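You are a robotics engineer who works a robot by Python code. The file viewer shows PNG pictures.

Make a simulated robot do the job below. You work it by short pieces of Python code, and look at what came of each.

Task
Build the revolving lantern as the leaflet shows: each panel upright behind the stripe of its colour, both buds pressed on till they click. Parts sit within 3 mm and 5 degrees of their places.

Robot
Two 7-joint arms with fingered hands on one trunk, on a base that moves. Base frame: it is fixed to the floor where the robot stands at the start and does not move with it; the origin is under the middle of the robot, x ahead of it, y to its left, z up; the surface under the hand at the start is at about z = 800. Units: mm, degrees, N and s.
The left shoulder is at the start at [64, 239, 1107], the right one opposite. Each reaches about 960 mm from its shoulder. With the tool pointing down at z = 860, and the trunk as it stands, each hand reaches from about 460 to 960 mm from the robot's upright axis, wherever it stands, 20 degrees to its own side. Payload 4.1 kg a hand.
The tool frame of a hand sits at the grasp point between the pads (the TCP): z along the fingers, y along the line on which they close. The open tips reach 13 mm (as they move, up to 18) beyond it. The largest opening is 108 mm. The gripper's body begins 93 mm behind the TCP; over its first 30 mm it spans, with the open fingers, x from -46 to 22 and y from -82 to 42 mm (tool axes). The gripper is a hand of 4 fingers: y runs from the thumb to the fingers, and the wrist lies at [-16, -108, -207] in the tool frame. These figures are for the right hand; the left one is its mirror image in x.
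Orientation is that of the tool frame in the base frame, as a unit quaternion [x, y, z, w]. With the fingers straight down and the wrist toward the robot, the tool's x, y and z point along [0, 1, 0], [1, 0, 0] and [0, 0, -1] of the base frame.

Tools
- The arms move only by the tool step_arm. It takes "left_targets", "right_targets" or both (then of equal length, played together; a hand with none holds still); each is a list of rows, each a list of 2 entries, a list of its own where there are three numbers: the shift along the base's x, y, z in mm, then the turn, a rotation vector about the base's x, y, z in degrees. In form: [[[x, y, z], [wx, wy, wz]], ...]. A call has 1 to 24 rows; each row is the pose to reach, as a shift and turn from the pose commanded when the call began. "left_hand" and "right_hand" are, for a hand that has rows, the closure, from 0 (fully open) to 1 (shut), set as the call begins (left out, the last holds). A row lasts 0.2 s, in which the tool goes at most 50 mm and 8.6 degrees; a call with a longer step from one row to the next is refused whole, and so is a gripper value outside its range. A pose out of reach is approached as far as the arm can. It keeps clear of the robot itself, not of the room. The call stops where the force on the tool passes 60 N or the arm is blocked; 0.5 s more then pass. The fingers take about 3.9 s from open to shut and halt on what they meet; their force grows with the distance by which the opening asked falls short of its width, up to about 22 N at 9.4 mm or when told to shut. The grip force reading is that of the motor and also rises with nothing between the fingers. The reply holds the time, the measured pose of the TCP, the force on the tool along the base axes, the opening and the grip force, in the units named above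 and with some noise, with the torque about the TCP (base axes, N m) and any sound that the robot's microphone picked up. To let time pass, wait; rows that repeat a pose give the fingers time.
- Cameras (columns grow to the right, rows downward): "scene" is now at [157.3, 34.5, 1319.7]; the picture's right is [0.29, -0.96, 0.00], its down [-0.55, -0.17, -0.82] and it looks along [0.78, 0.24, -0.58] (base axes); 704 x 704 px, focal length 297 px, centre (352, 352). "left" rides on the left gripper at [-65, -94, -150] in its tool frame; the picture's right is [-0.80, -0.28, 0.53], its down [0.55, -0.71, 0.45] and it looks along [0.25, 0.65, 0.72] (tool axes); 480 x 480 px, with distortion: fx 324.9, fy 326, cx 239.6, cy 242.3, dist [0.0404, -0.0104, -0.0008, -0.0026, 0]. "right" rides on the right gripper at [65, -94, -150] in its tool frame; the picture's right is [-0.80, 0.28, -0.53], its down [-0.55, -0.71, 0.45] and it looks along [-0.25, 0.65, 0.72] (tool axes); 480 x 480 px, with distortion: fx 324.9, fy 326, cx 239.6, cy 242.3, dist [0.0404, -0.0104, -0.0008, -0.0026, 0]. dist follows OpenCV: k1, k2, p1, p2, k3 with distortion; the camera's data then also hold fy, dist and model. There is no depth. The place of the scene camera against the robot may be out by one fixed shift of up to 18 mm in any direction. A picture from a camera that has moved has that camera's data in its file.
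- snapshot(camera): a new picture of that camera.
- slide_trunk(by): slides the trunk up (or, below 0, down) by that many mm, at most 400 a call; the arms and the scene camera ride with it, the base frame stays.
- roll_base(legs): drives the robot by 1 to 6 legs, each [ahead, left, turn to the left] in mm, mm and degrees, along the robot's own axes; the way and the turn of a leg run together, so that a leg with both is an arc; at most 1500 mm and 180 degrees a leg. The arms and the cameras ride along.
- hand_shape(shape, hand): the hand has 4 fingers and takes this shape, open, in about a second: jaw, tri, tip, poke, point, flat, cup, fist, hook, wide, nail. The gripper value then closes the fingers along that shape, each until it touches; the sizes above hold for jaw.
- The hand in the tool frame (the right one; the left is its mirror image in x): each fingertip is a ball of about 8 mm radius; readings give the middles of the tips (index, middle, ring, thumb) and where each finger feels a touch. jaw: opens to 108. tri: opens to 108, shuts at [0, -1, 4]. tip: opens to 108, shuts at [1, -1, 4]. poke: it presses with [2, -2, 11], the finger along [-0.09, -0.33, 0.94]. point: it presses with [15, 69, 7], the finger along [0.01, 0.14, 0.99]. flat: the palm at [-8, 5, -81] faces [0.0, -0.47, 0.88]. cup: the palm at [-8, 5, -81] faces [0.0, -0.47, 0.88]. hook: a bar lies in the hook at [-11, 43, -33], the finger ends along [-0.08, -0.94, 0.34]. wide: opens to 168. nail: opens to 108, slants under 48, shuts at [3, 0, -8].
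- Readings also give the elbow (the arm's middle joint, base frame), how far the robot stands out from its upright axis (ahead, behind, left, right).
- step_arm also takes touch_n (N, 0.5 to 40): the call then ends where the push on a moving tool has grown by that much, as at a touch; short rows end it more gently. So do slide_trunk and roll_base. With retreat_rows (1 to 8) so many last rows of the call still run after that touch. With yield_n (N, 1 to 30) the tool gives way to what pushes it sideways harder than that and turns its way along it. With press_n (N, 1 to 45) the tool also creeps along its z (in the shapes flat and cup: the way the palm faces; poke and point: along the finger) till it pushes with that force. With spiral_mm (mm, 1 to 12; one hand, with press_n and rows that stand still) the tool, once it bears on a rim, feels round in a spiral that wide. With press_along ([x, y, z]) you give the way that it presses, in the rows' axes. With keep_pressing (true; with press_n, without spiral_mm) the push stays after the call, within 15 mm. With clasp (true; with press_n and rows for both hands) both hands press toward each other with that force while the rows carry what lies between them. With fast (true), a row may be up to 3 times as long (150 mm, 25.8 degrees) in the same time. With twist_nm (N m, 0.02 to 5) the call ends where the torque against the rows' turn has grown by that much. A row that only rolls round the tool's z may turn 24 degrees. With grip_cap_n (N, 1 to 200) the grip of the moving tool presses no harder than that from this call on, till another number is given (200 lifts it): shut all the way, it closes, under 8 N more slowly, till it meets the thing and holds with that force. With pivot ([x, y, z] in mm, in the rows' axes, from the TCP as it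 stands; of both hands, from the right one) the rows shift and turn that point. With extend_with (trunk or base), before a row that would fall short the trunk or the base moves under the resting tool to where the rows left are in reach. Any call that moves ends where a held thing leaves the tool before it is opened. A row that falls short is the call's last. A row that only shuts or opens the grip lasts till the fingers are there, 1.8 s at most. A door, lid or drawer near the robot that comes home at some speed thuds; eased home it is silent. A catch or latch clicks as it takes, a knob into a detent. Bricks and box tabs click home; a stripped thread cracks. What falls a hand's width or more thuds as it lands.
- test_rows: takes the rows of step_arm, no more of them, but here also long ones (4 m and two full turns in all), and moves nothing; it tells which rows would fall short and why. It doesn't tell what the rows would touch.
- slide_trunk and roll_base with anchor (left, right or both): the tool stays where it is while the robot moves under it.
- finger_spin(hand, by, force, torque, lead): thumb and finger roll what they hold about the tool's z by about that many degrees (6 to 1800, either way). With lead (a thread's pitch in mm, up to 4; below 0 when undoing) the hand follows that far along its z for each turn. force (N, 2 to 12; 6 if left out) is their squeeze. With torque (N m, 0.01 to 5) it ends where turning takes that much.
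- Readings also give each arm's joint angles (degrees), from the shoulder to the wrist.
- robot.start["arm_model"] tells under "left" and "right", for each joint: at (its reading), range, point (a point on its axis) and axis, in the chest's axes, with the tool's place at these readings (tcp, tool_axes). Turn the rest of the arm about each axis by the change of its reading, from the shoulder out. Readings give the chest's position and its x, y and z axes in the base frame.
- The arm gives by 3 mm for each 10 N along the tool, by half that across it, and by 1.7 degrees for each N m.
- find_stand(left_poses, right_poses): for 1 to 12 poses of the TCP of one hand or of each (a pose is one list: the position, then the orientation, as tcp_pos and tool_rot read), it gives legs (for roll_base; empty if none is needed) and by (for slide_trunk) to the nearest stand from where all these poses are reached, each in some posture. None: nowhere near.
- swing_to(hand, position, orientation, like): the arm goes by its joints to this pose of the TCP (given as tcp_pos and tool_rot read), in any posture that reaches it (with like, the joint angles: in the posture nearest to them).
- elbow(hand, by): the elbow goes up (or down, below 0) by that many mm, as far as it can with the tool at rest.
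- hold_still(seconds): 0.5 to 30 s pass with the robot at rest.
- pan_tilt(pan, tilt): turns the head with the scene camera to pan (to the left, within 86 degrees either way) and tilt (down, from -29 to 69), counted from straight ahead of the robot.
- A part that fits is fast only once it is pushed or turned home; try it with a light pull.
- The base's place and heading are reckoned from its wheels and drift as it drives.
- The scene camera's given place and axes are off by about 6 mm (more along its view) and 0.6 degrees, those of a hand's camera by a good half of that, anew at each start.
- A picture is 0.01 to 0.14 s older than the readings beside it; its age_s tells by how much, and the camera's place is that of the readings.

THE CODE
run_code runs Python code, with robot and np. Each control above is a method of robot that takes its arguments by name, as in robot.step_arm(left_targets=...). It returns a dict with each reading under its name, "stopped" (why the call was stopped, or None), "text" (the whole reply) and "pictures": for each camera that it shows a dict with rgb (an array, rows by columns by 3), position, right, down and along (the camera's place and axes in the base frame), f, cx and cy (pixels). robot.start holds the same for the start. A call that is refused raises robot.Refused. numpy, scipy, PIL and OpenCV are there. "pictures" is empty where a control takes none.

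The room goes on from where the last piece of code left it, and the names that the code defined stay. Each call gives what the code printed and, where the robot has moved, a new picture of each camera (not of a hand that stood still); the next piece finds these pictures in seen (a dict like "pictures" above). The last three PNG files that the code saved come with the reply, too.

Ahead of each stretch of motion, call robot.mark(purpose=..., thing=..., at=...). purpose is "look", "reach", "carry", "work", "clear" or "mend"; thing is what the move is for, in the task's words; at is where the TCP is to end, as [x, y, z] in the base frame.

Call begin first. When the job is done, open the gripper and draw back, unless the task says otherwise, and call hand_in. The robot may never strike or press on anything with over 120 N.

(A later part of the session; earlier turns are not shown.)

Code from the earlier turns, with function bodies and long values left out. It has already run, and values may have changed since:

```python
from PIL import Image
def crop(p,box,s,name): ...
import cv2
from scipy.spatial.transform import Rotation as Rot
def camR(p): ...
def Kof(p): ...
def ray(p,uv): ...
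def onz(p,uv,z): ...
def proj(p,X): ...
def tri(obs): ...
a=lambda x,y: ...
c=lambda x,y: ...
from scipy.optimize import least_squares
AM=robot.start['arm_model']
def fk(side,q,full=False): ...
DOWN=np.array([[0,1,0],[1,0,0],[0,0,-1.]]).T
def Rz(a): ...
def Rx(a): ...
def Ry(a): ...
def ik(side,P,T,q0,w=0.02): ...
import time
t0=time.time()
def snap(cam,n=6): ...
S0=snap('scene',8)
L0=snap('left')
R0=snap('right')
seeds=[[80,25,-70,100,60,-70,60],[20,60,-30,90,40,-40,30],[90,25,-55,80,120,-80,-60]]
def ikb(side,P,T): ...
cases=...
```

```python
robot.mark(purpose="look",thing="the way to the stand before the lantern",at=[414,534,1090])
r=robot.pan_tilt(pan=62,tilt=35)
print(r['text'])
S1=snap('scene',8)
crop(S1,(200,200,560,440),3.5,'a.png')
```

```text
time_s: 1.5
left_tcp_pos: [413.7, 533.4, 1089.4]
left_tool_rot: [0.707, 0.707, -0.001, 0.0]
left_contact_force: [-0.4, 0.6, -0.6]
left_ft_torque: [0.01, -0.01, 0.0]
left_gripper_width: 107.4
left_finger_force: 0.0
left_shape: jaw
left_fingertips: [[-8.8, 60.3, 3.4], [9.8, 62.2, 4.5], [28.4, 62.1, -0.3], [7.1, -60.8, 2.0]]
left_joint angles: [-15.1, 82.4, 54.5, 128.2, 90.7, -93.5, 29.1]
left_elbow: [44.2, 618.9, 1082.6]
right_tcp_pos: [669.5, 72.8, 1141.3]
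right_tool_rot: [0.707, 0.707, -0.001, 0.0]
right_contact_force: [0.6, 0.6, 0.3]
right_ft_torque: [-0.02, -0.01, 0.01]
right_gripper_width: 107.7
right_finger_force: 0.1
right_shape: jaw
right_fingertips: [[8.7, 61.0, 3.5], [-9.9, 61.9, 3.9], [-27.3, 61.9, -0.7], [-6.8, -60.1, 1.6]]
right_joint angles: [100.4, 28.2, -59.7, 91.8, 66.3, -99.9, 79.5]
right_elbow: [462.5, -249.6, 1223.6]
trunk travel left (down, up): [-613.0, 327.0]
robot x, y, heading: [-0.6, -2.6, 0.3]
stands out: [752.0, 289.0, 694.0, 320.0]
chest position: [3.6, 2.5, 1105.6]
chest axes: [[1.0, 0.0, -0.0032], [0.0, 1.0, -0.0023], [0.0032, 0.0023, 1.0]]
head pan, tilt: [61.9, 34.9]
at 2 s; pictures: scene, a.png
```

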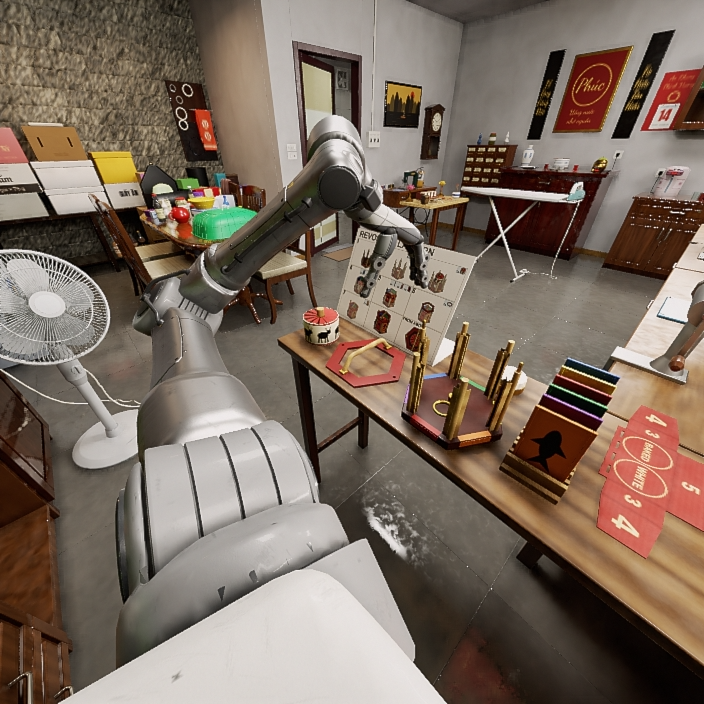

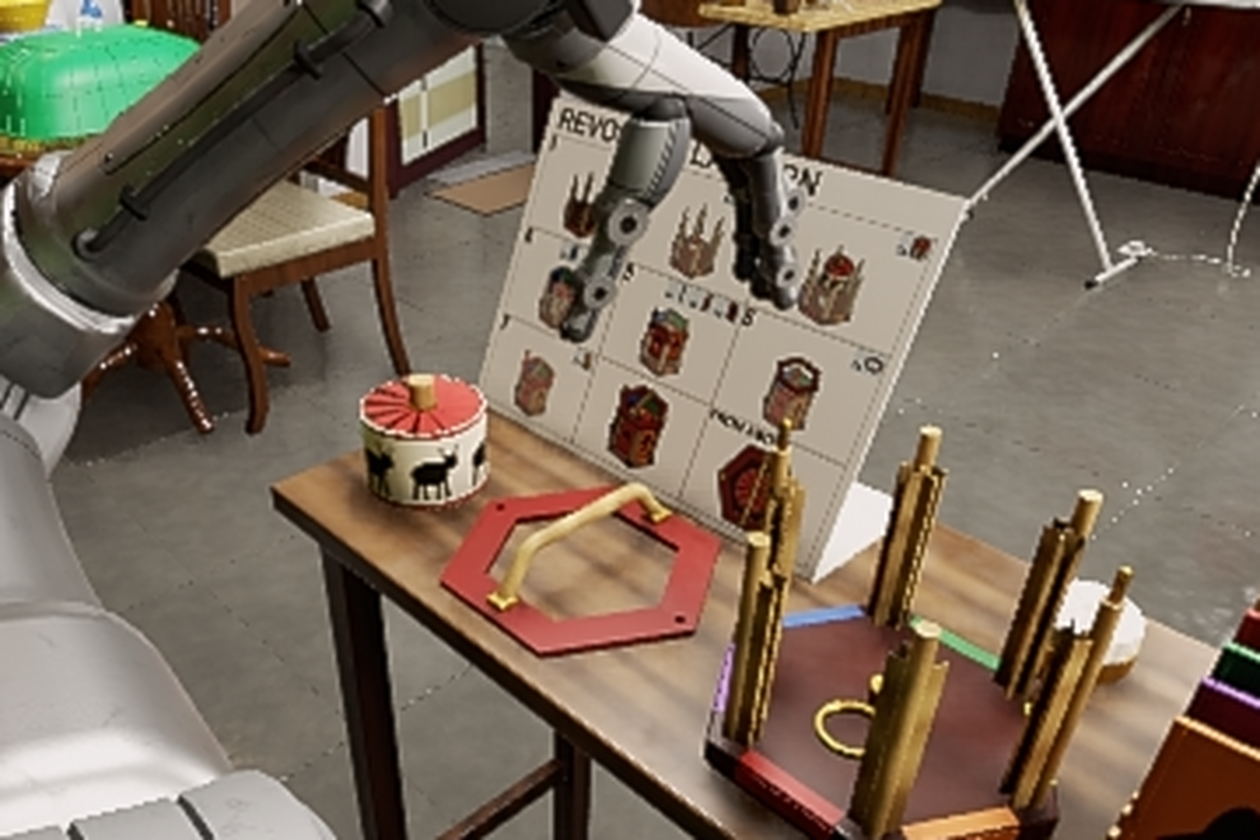

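```python
TH=14.4
def uv_(X): return (Rz(-TH)@np.array(X,float))
for n,uv,z in [('fan base',(112,440),20),('fan head',(45,305),950),('fan head',(45,305),800),('fan rim',(110,310),850),('cab1',(58,510),0),('cab2',(72,650),0),('cab3',(52,440),400),('cab3',(52,440),700),('cab4',(66,640),500),('tableleg',(315,480),0)]:
    X=onz(S1,uv,z);print(n,X,uv_(X))
```

```text
fan base [-546.3 1614.1   20. ] [-127.8 1699.2   20. ]
fan head [-298.1 1170.8  950. ] [   2.5 1208.1  950. ]
fan head [-461.5 1605.9  800. ] [ -47.7 1670.2  800. ]
fan rim [-198.1 1304.4  850. ] [ 132.5 1312.7  850. ]
cab1 [-724.  1299.5    0. ] [-378.1 1438.8    0. ]
cab2 [-577.   720.1    0. ] [-379.8  841.     0. ]
cab3 [-557.  1278.6  400. ] [-221.5 1376.9  400. ]
cab3 [-341.1  893.5  700. ] [-108.1  950.3  700. ]
cab4 [-332.4  508.2  500. ] [-195.5  574.8  500. ]
tableleg [328.5 897.4   0. ] [541.4 787.6   0. ]
at 2 s; pictures: none, as the robot has not moved
```

```python
robot.mark(purpose="reach",thing="the stand before the lantern base",at=[620,462,1141])
r=robot.roll_base(legs=[[18,226,14.1]])
print(r['text'])
r=robot.pan_tilt(pan=-22,tilt=35)
last=r
print(r['text'])
S2=snap('scene',8);L2=snap('left');R2=snap('right')
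crop(L2,(0,0,480,480),2.5,'a.png');crop(R2,(0,0,480,480),2.5,'b.png')
```

```text
time_s: 3.8
left_tcp_pos: [261.3, 847.5, 1090.0]
left_tool_rot: [0.615, 0.789, -0.001, 0.001]
left_contact_force: [0.0, 0.3, -0.1]
left_ft_torque: [-0.03, -0.01, 0.02]
left_gripper_width: 107.4
left_finger_force: 0.0
left_shape: jaw
left_fingertips: [[-8.8, 60.3, 3.4], [9.8, 62.2, 4.5], [28.4, 62.1, -0.3], [7.1, -60.8, 2.0]]
left_joint angles: [-15.1, 82.4, 54.5, 128.0, 90.7, -93.5, 28.9]
left_elbow: [-117.4, 838.4, 1081.2]
right_tcp_pos: [622.2, 463.4, 1142.2]
right_tool_rot: [0.615, 0.788, -0.002, 0.001]
right_contact_force: [-0.3, 0.5, 0.8]
right_ft_torque: [-0.04, 0.02, 0.02]
right_gripper_width: 107.7
right_finger_force: 0.1
right_shape: jaw
right_fingertips: [[8.7, 61.0, 3.5], [-9.9, 61.9, 3.9], [-27.3, 61.9, -0.7], [-6.8, -60.1, 1.6]]
right_joint angles: [100.5, 28.1, -59.7, 91.7, 66.3, -99.9, 79.5]
right_elbow: [501.6, 100.5, 1224.3]
trunk travel left (down, up): [-613.0, 327.0]
robot x, y, heading: [-5.7, 228.5, 14.3]
stands out: [752.0, 289.0, 695.0, 319.0]
chest position: [-6.5, 230.7, 1105.4]
chest axes: [[0.9696, 0.2446, -0.0033], [-0.2446, 0.9696, -0.0033], [0.0024, 0.004, 1.0]]
head pan, tilt: [61.9, 34.9]
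time_s: 5.7
left_tcp_pos: [260.3, 847.1, 1091.2]
left_tool_rot: [0.615, 0.789, -0.001, 0.0]
left_contact_force: [-0.7, 0.4, 0.5]
left_ft_torque: [0.04, 0.01, 0.0]
left_gripper_width: 107.4
left_finger_force: 0.1
left_shape: jaw
left_fingertips: [[-8.8, 60.3, 3.4], [9.8, 62.2, 4.5], [28.4, 62.1, -0.3], [7.1, -60.8, 2.0]]
left_joint angles: [-15.1, 82.4, 54.5, 128.0, 90.6, -93.5, 28.8]
left_elbow: [-117.4, 838.4, 1081.2]
right_tcp_pos: [623.4, 463.3, 1142.8]
right_tool_rot: [0.615, 0.788, -0.001, 0.0]
right_contact_force: [-0.2, 0.1, -0.5]
right_ft_torque: [0.02, 0.02, -0.01]
right_gripper_width: 107.7
right_finger_force: 0.1
right_shape: jaw
right_fingertips: [[8.7, 61.0, 3.5], [-9.9, 61.9, 3.9], [-27.3, 61.9, -0.7], [-6.8, -60.1, 1.6]]
right_joint angles: [100.5, 28.1, -59.7, 91.7, 66.3, -99.8, 79.5]
right_elbow: [501.6, 100.5, 1224.3]
trunk travel left (down, up): [-613.0, 327.0]
robot x, y, heading: [-5.7, 228.3, 14.2]
stands out: [752.0, 289.0, 694.0, 320.0]
chest position: [-5.0, 230.8, 1105.6]
chest axes: [[0.9697, 0.2441, -0.0033], [-0.2441, 0.9697, -0.0023], [0.0026, 0.003, 1.0]]
head pan, tilt: [-21.9, 34.9]
at 6 s; pictures: scene, right, left, a.png, b.png
```

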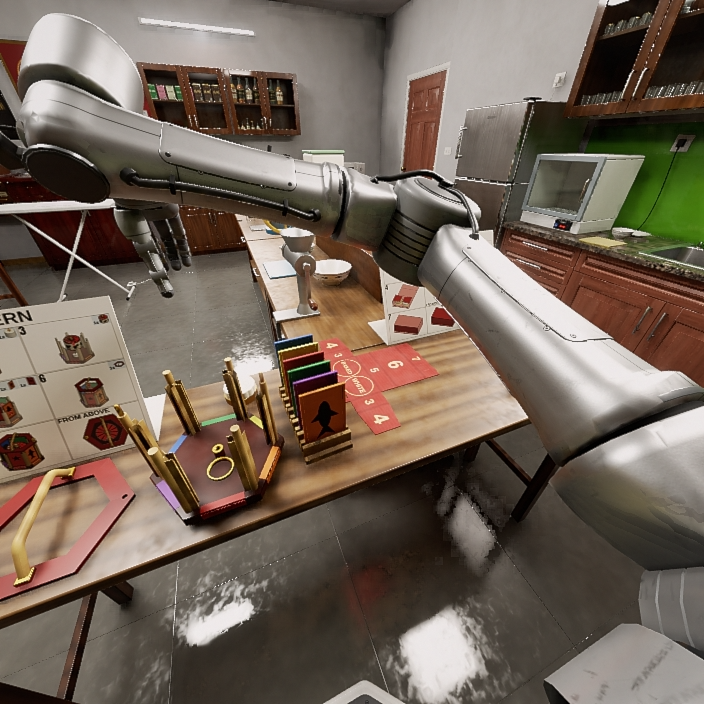

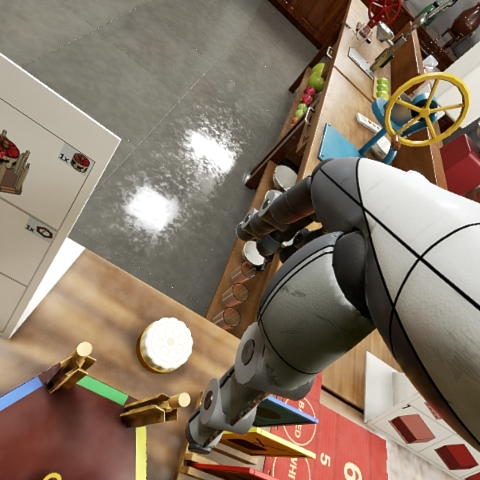

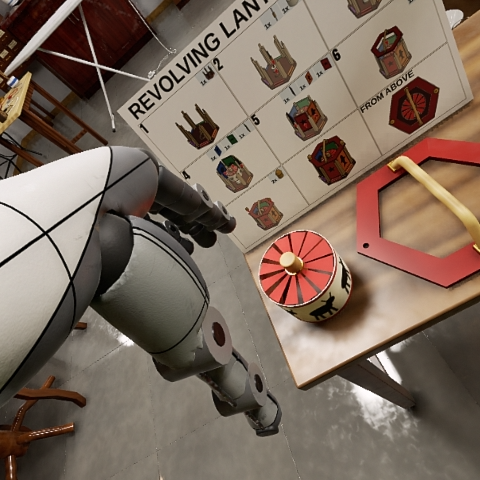

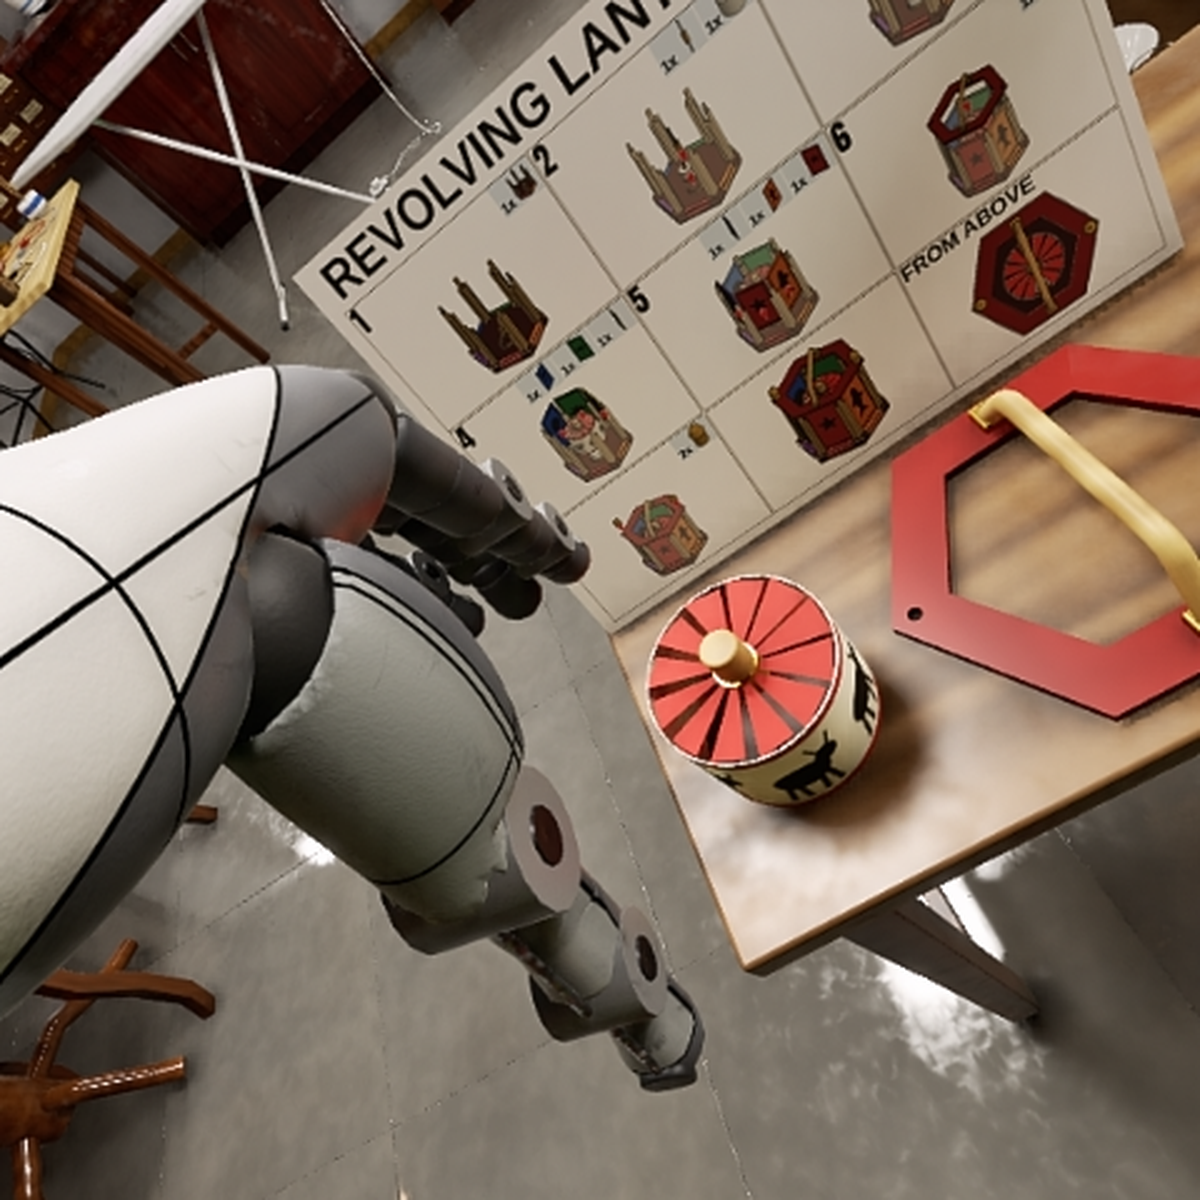

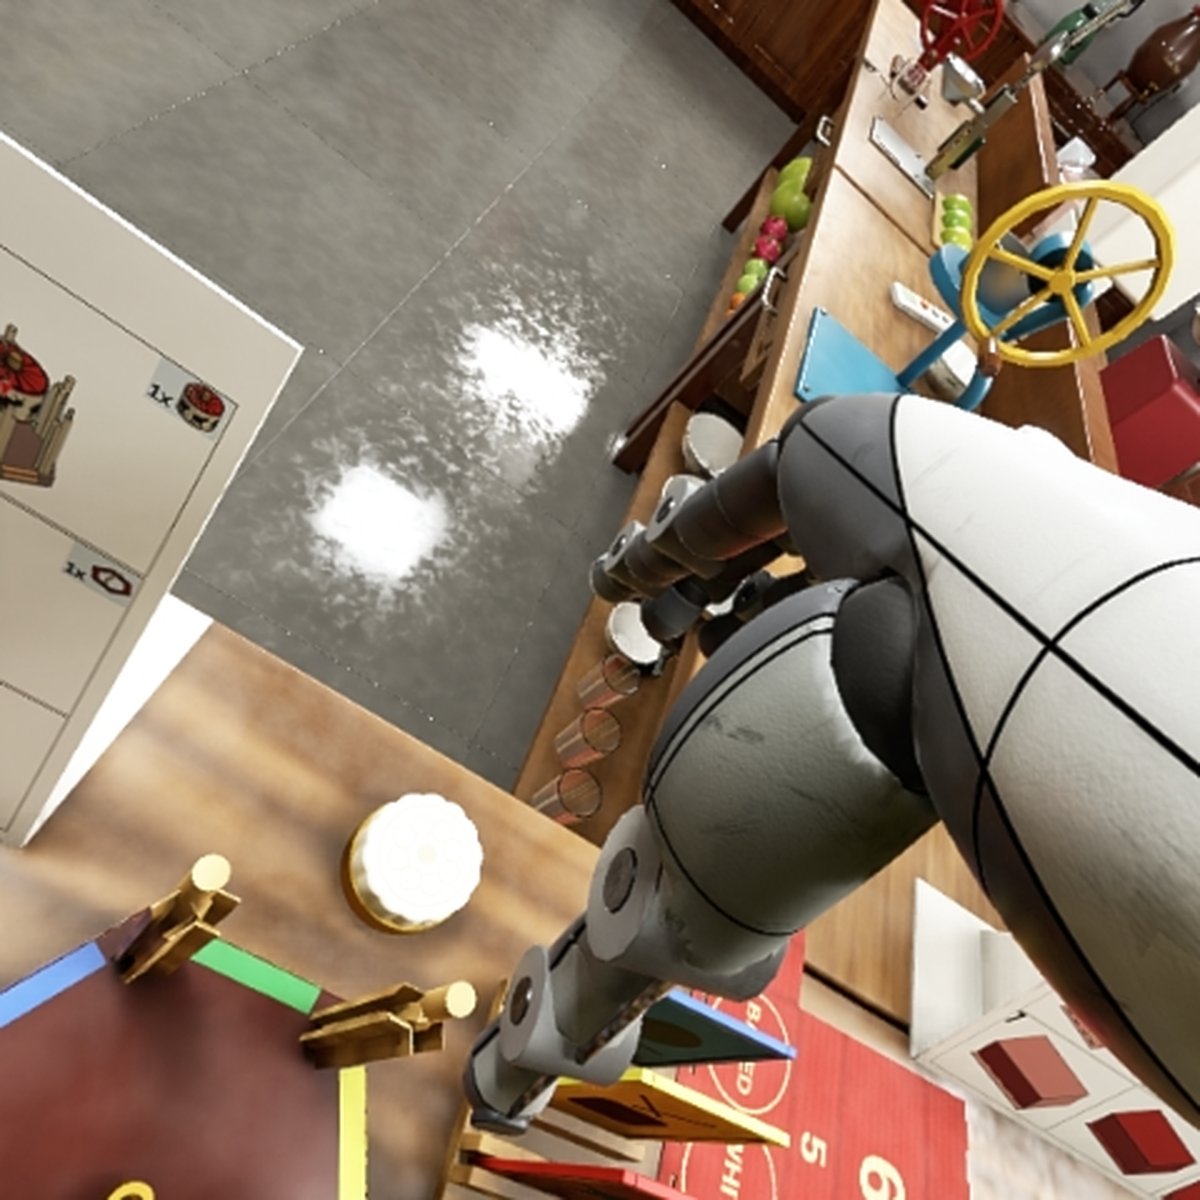

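```python
def undist(p,s=1):
    K=Kof(p);K2=K.copy();K2[:2]*=s
    m1,m2=cv2.initUndistortRectifyMap(K,np.array(p['dist']),None,K2,(int(480*s),int(480*s)),cv2.CV_32FC1)
    return cv2.remap(p['rgb'],m1,m2,cv2.INTER_LANCZOS4)
src=np.float32([[533,160],[628,291],[900,272],[773,513]])/2.5
# cell corners: (col,row) = (1,0),(1,1),(2,2),(1,3)
src=np.float32([[346,312],[825,127],[953,388],[773,513],[533,160],[628,291],[900,272],[706,410],[1117,108]])/2.5
dst=np.float32([[0,0],[2,1],[2,3],[1,3],[1,0],[1,1],[2,2],[1,2],[3,2]])*[520,400]+30
H,_=cv2.findHomography(src,dst.astype(np.float32))
im=cv2.warpPerspective(L2['rgb'],H,(1640,1280),flags=cv2.INTER_LANCZOS4)
im=(255*(im/255.)**0.7).astype(np.uint8)
Image.fromarray(im).save('a.png')
crop(S2,(100,320,380,540),5,'b.png')
```

```text
at 6 s; pictures: a.png, b.png
```

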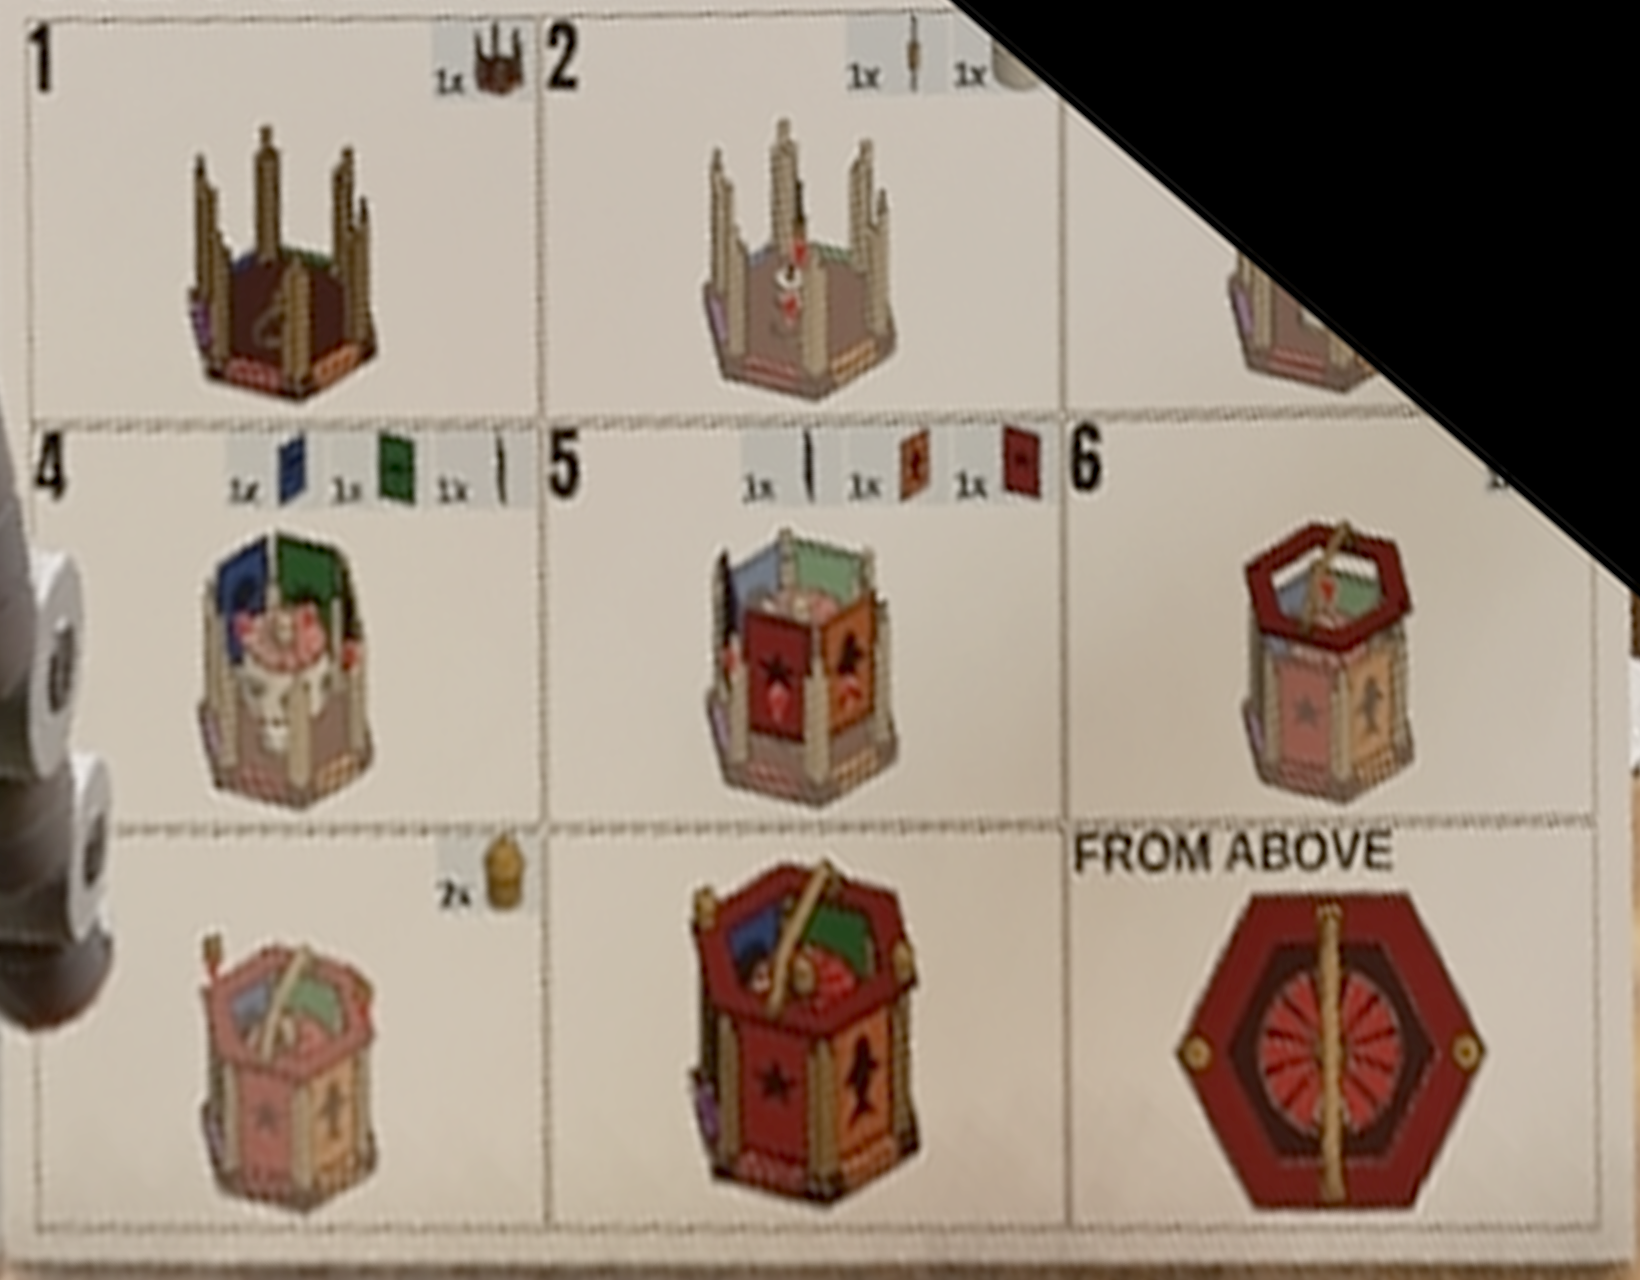

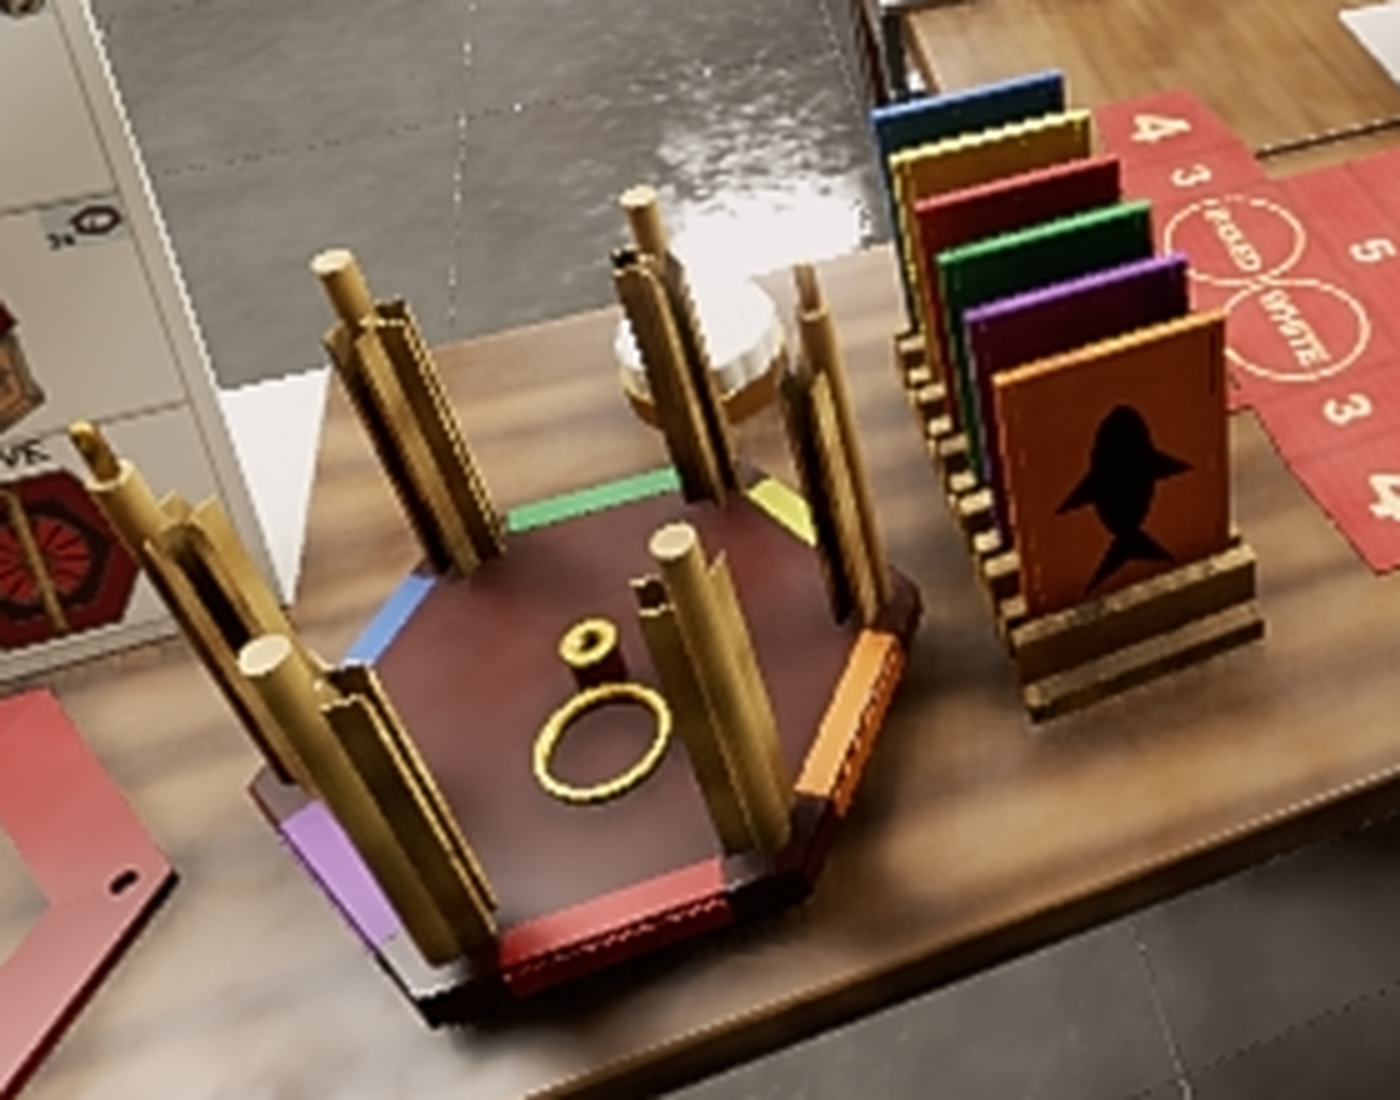

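```python
crop(S0,(150,315,360,465),6.5,'a.png')
crop(S1,(390,310,620,510),6,'b.png')
crop(R2,(0,320,330,480),4.5,'c.png')
```

```text
at 6 s; pictures: a.png, b.png, c.png
```

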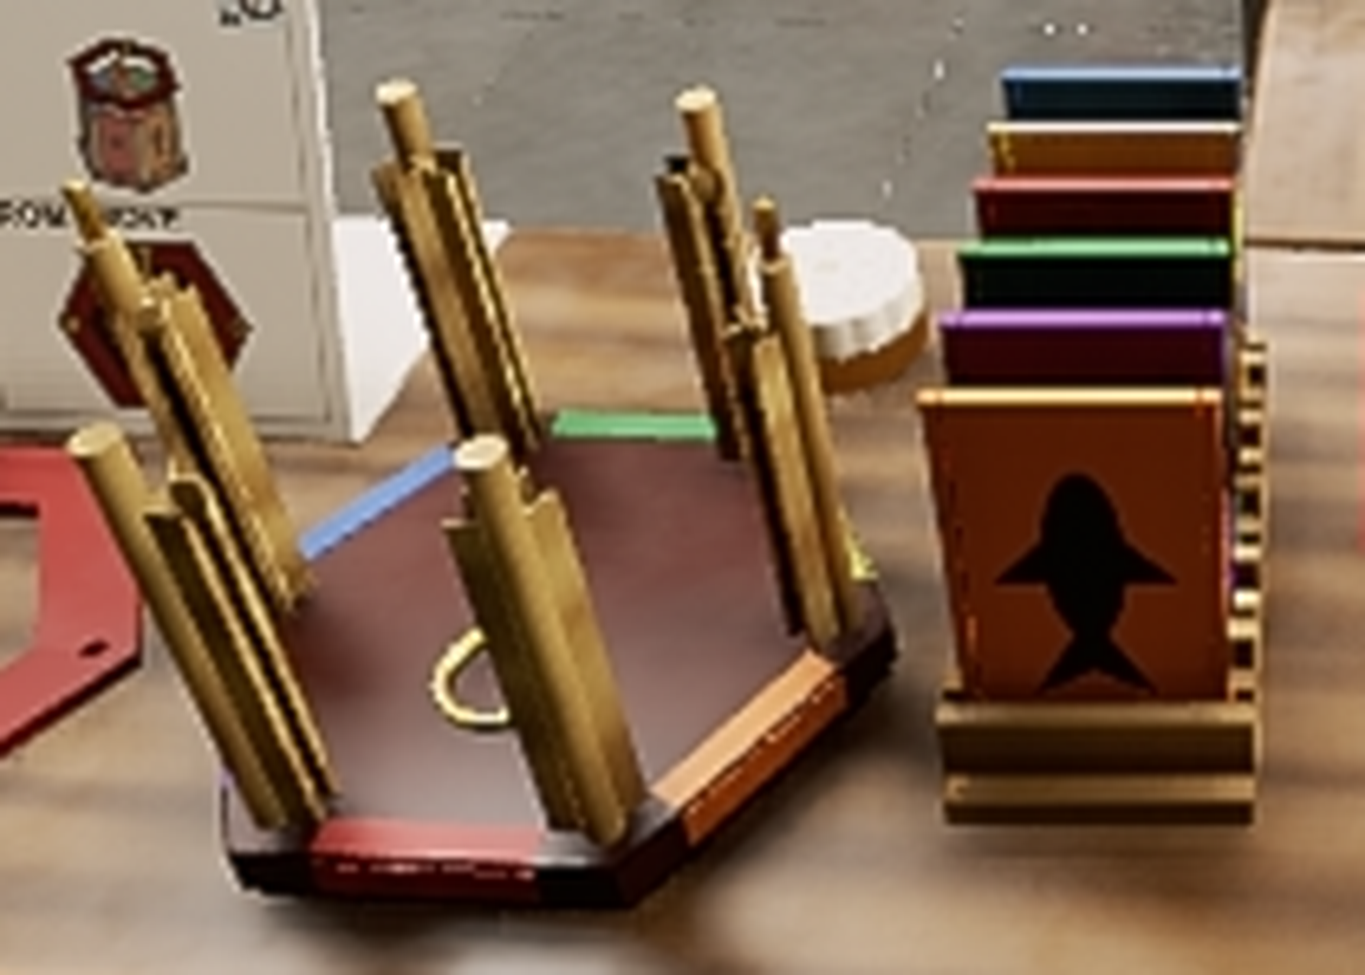

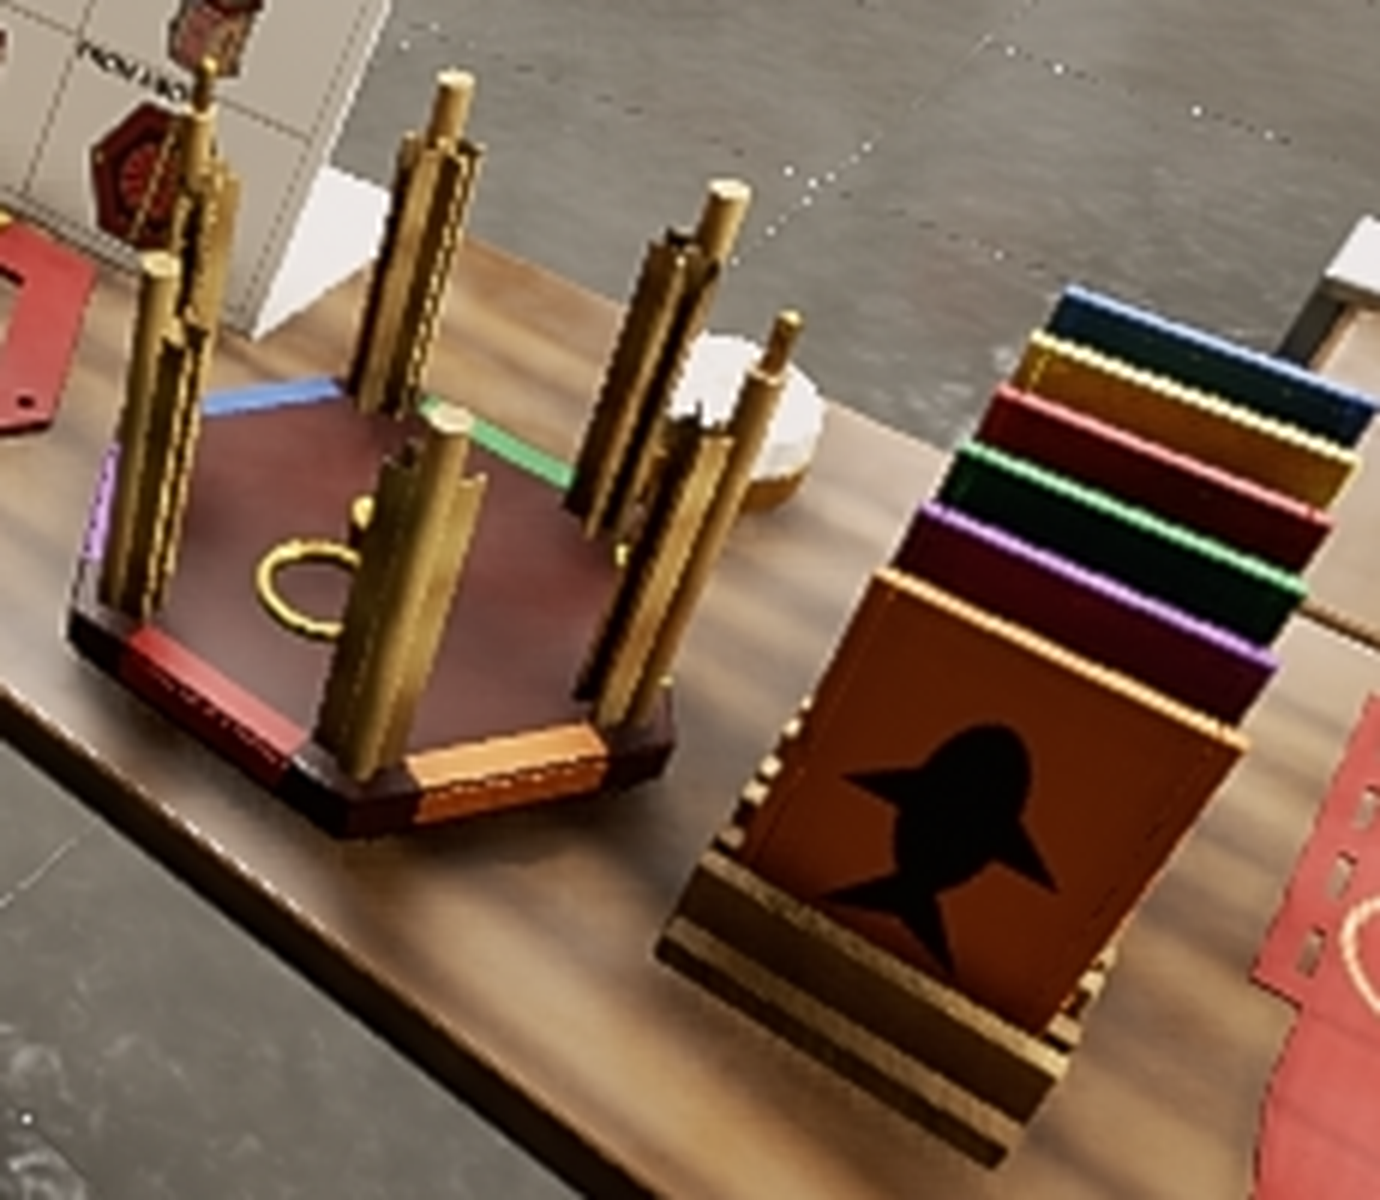

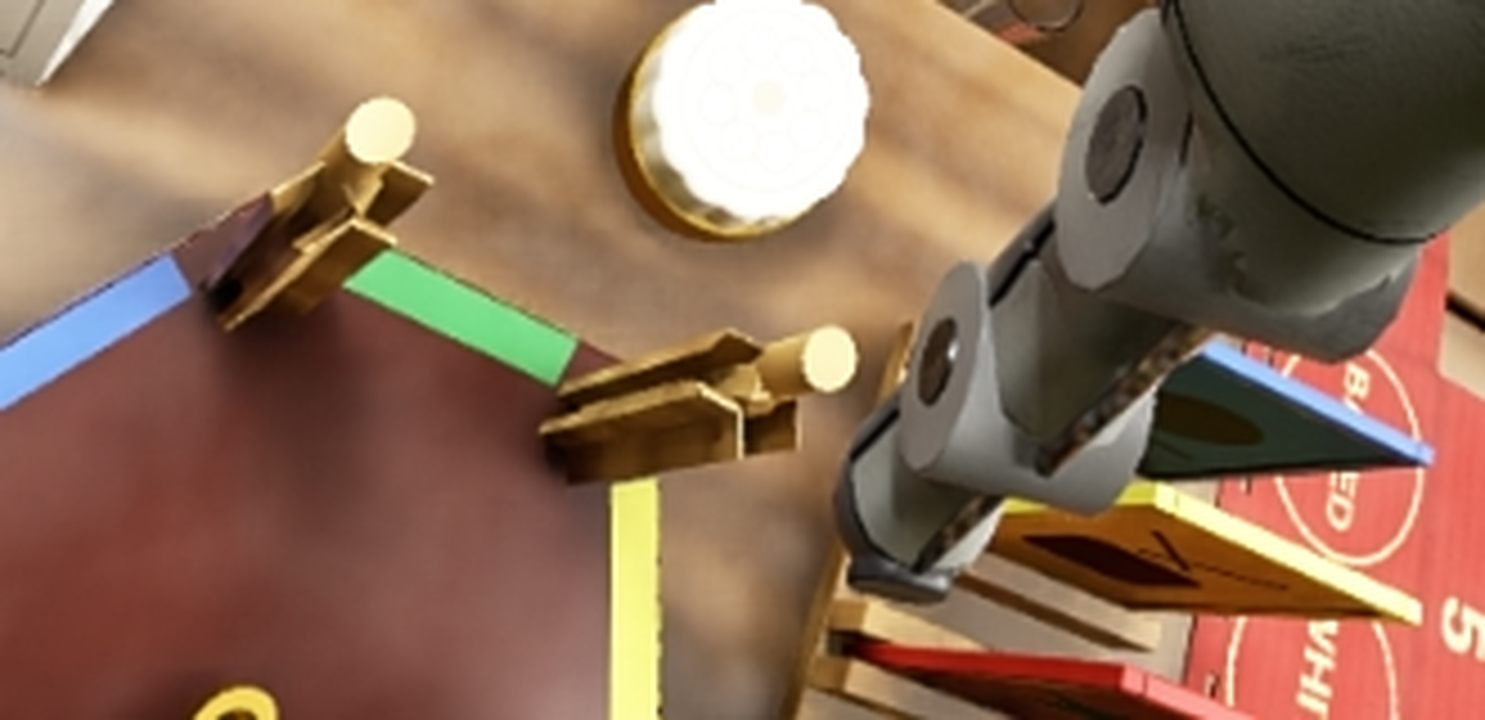

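```python
PICS={};OBS=[]
def addpic(n,p,cam,stand=1): PICS[n]=dict(p=p,cam=cam,stand=stand)
def addobs(n,org,s,d,sig=0.4):
    global OBS
    for k,v in d.items():
        OBS=[o for o in OBS if not(o[0]==n and o[1]==k)]
        OBS.append((n,k,np.array([org[0]+v[0]/s,org[1]+v[1]/s]),sig))
addpic('S0',S0,'scene',0);addpic('S1',S1,'scene',0);addpic('L0',L0,'left',0);addpic('R0',R0,'right',0)
addpic('S2',S2,'scene');addpic('L2',L2,'left');addpic('R2',R2,'right')
addobs('L0',(240,80),4.5,{'pegL':(106,797),'P30':(104,494),'P330':(389,202),'pegR':(834,74),'P210':(1068,516),'P150':(619,930),'sock':(617,759),'ring':(723,851),'yellow_o+':(604,491),'yellow_i+':(598,526),'green_o-':(476,546),'green_i-':(499,563),'green_i+':(354,704),'blue_i-':(323,790),'purple_i-':(430,1052),'purple_o-':(419,1089),'purple_i+':(681,1124),'purple_o+':(672,1165),'red_i-':(815,1101),'red_i+':(1024,908),'holeR':(279,1204),'lfBR':(160,884)})
addobs('L0',(0,0),2.5,{'holeL':(494,1118)})
addobs('S2',(100,320),5,{'pegL':(84,428),'P30':(332,262),'P330':(637,197),'pegR':(803,268),'P210':(673,541),'P150':(264,657),'sock':(588,642),'ring':(603,741),'green_i+':(509,532),'green_o+':(506,513),'orange_i+':(866,630),'orange_i-':(795,791),'red_i+':(720,858),'purple_i-':(316,800),'purple_o-':(279,823),'yellow_i+':(748,494),'yellow_o+':(768,478),'holeR':(123,882),'orangeL':(995,380),'orangeR':(1225,316),'purpleL':(965,316),'purpleR':(1186,259),'greenL':(938,257),'greenR':(1151,205),'redL':(915,205),'redR':(1120,160),'yellowL':(892,160),'yellowR':(1090,114),'blueL':(872,113),'blueR':(1063,73)})
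addobs('S0',(150,315),6.5,{'pegL':(75,189),'P30':(396,92),'P330':(695,99),'pegR':(764,206),'P210':(480,452),'P150':(93,441),'green_o+':(557,410),'green_i+':(552,435),'orange_i+':(808,651),'orange_i-':(651,791),'red_i+':(544,829),'red_i-':(324,822),'holeR':(93,649),'lfBR':(356,443),'orangeL':(919,397),'orangeR':(1222,399),'purpleL':(940,318),'purpleR':(1228,319),'greenL':(958,247),'greenR':(1232,247),'redL':(974,184),'redR':(1236,185),'yellowL':(989,128),'yellowR':(1240,127),'blueL':(1001,76),'blueR':(1243,74)})
addobs('S0',(0,230),3.5,{'holeL':(270,634),'knob':(29,534)});addobs('S0',(30,250),7,{'lfTR':(1140,80)})
addobs('S1',(390,310),6,{'pegL':(208,64),'P30':(457,79),'P330':(730,190),'pegR':(789,319),'P210':(449,421),'P150':(159,265),'orange_i+':(587,724),'orange_i-':(406,759),'blue_o-':(332,380),'blue_i-':(343,394),'red_i-':(149,625),'holeR':(26,402),'lfBR':(255,338),'orangeL':(876,571),'orangeR':(1248,744),'purpleL':(922,506),'purpleR':(1278,664),'greenL':(962,445),'greenR':(1308,590),'redL':(1000,387),'redR':(1333,522),'yellowL':(1033,335),'yellowR':(1361,461),'blueL':(1065,287)})
addobs('S1',(200,200),3.5,{'holeL':(499,507),'lfTR':(968,199),'knob':(421,380)})
addobs('R2',(0,320),4.5,{'P30':(380,130),'P330':(829,359),'blue_o-':(170,255),'blue_i-':(192,295),'green_o-':(579,342),'green_i-':(556,387),'blueR':(1433,456),'yellowL':(1162,492),'yellowR':(1421,615),'redL':(1120,679),'lfBR':(40,85)})
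addobs('R2',(0,0),2.5,{'lfTR':(302,349)})
addobs('L2',(0,0),2.5,{'holeL':(914,613),'lfBR':(1184,247),'knob':(719,649)})
SIDE=dict(green=0,blue=60,purple=120,red=180,orange=240,yellow=300)
LN=['cx','cy','yaw','Rp','zpost','zpeg','ai','ao','h','zs','zsock','rx','zring']
LP=np.array([537,433,15,104,975,995,99,110,35,815,830,-32,818.])
def lpt(k,L):
    cx,cy,yaw,Rp,zpost,zpeg,ai,ao,h,zs,zsock,rx,zring=L
    if k[0]=='P' and k[1:].isdigit(): a=int(k[1:]);q=[Rp,0,zpost]
    elif k=='pegL': a=90;q=[Rp,0,zpeg]
    elif k=='pegR': a=270;q=[Rp,0,zpeg]
    elif k=='sock': a=0;q=[0,0,zsock]
    elif k=='ring': a=0;q=[rx,0,zring]
    elif '_' in k and k.split('_')[0] in SIDE:
        c,e=k.split('_');a=SIDE[c];q=[ai if e[0]=='i' else ao,h if e[1]=='+' else -h,zs]
    else: return None
    t=np.radians(a+yaw);c,s=np.cos(t),np.sin(t)
    return np.array([cx+c*q[0]-s*q[1],cy+s*q[0]+c*q[1],q[2]])
CAL=dict(scene=np.zeros(6),left=np.zeros(6),right=np.zeros(6),shift=np.zeros(3),drift=np.zeros(3))
def rv(w): return cv2.Rodrigues(np.radians(np.array(w,float)))[0]
def cor(p,cam,stand=1,C=None,e=None):
    C=C or CAL;R=camR(p);o=np.array(p['position'],float)+R@C[cam][:3];R=R@rv(C[cam][3:])
    if cam=='scene': o=o+rv([0,0,14.2 if stand==1 else 0.3])@C['shift']
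    if stand==0:
        D=rv([0,0,C['drift'][2]]);o=D@o+[C['drift'][0],C['drift'][1],0];R=D@R
    if e is not None: o=o+e[:3];R=rv(e[3:])@R
    q=dict(p);q.update(position=o,right=R[:,0],down=R[:,1],along=R[:,2]);return q
PTS={};PE={};EXTRA=[]
def ba(verbose=True):
    global LP,CAL,PTS,PE,COV
    cnt={}
    for n,k,uv,sg in OBS:
        if lpt(k,LP) is None: cnt.setdefault(k,[]).append((n,uv))
    free=[k for k in cnt if len(cnt[k])>1]
    for k in free:
        if k not in PTS: PTS[k]=tri([(cor(PICS[n]['p'],PICS[n]['cam'],PICS[n]['stand']),uv) for n,uv in cnt[k]])[0]
    by={}
    for o in OBS:
        if o[1] in free or o[1] not in cnt: by.setdefault(o[0],[]).append(o)
    names=list(by);nl=len(LP);lk={o[1] for o in OBS if o[1] not in cnt}
    x0=np.r_[CAL['scene'],CAL['left'],CAL['right'],CAL['shift'],CAL['drift'],LP,np.ravel([PTS[k] for k in free]),np.ravel([PE.get(n,np.zeros(6)) for n in names])]
    pri=np.r_[4,4,6,.4,.4,.4,[2.2,2.2,3.3,.25,.25,.25]*2,8,8,8,5,5,.6]
    def unp(x):
        C=dict(scene=x[:6],left=x[6:12],right=x[12:18],shift=x[18:21],drift=x[21:24]);L=x[24:24+nl]
        i=24+nl;P=dict(zip(free,x[i:i+3*len(free)].reshape(-1,3)));E=dict(zip(names,x[i+3*len(free):].reshape(-1,6)))
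        for k in lk: P[k]=lpt(k,L)
        return C,L,P,E
    def f(x,rep=False):
        C,L,P,E=unp(x);out=[x[:24]/pri]
        for n in names:
            q=cor(PICS[n]['p'],PICS[n]['cam'],PICS[n]['stand'],C,E[n])
            d=proj(q,[P[o[1]] for o in by[n]])-np.array([o[2] for o in by[n]])
            out.append((d/np.array([o[3] for o in by[n]])[:,None]).ravel());out.append(E[n]/[.3,.3,.3,.07,.07,.07])
            if rep: print(n,len(d),'rms %.2f'%np.sqrt((d**2).mean()),np.round(E[n],2).tolist(),[(o[1],np.round(e,1).tolist()) for o,e in zip(by[n],d) if np.linalg.norm(e)>2.5*o[3]])
        for g in EXTRA: out.append(np.atleast_1d(g(C,L,P)))
        return np.concatenate(out)
    s=least_squares(f,x0,max_nfev=8,x_scale='jac')
    CAL,LP,P,PE=unp(s.x);PTS.update({k:P[k] for k in free});COV=np.linalg.pinv(s.jac.T@s.jac);sd=np.sqrt(np.diag(COV))
    if verbose:
        f(s.x,True)
        for i,k in enumerate(['scene','left','right']): print(k,np.round(CAL[k],2).tolist(),np.round(sd[6*i:6*i+6],2).tolist())
        print('shift',CAL['shift'],'drift',np.round(CAL['drift'],2).tolist())
    print({k:(round(float(a),2),round(float(b),2)) for k,a,b in zip(LN,LP,sd[24:])})
def cp(n): return cor(PICS[n]['p'],PICS[n]['cam'],PICS[n]['stand'],None,PE.get(n))
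t0=time.time();ba();print(time.time()-t0)
for k,v in PTS.items(): print(k,v,uv_(v))
crop(S0,(545,400,690,480),9,'a.png')
```

```text
L0 23 rms 0.34 [-0.0, 0.02, -0.01, 0.02, -0.01, -0.0] [('red_i-', [-0.5, -0.9])]
S2 30 rms 0.27 [-0.01, 0.02, 0.08, -0.02, -0.01, 0.0] []
S0 29 rms 0.25 [0.03, -0.02, -0.12, -0.01, 0.01, -0.0] []
S1 27 rms 0.25 [-0.02, 0.01, 0.03, 0.02, 0.02, -0.0] []
R2 12 rms 0.24 [0.03, 0.01, 0.03, 0.0, -0.01, 0.0] []
L2 3 rms 0.14 [-0.02, -0.04, 0.0, -0.02, 0.01, -0.01] []
scene [-3.42, 1.58, 3.72, 0.21, -0.08, 0.1] [1.03, 3.24, 2.52, 0.09, 0.14, 0.11]
left [1.36, 1.12, -1.64, 0.06, 0.09, 0.1] [1.77, 1.93, 2.3, 0.13, 0.11, 0.13]
right [1.11, -1.75, -0.01, 0.08, 0.01, 0.02] [1.94, 1.75, 2.47, 0.15, 0.14, 0.14]
shift [-0.5  7.8 -9. ] drift [0.04, 3.04, 0.11]
{'cx': (527.91, 2.5), 'cy': (437.39, 2.08), 'yaw': (14.14, 0.17), 'Rp': (102.65, 0.73), 'zpost': (976.9, 3.04), 'zpeg': (995.94, 2.94), 'ai': (90.12, 0.65), 'ao': (101.49, 0.75), 'h': (34.04, 0.27), 'zs': (826.96, 3.93), 'zsock': (848.25, 3.87), 'rx': (-32.73, 0.88), 'zring': (832.65, 4.21)}
0.49417853355407715
holeR [479.6 591.3 808.2] [611.6 453.5 808.2]
lfBR [601.4 583.8 804.4] [727.7 415.9 804.4]
holeL [429.9 790.8 808.2] [613.1 659.1 808.2]
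orangeL [523.5 277.3 962.8] [576.  138.4 962.8]
orangeR [548.2 197.1 962.2] [580.   54.6 962.2]
purpleL [558.9 288.1 962. ] [613.  140.1 962. ]
purpleR [583.3 208.  961.4] [616.7  56.4 961.4]
greenL [593.5 299.  962.1] [649.2 142.  962.1]
greenR [617.5 218.5 962.1] [652.4  58.  962.1]
redL [624.9 309.2 963.6] [682.2 144.  963.6]
redR [649.9 228.8 962.7] [686.4  60.  962.7]
yellowL [660.3 319.5 963.5] [719.  145.3 963.5]
yellowR [684.5 239.  962.9] [722.4  61.3 962.9]
blueL [693.4 330.3 963.9] [753.7 147.5 963.9]
blueR [719.6 249.4 962.4] [759.1  62.6 962.4]
knob [397.8 878.2 898.5] [603.7 751.7 898.5]
lfTR [ 709.   610.7 1082.2] [ 838.6  415.2 1082.2]
at 6 s; pictures: a.png
```

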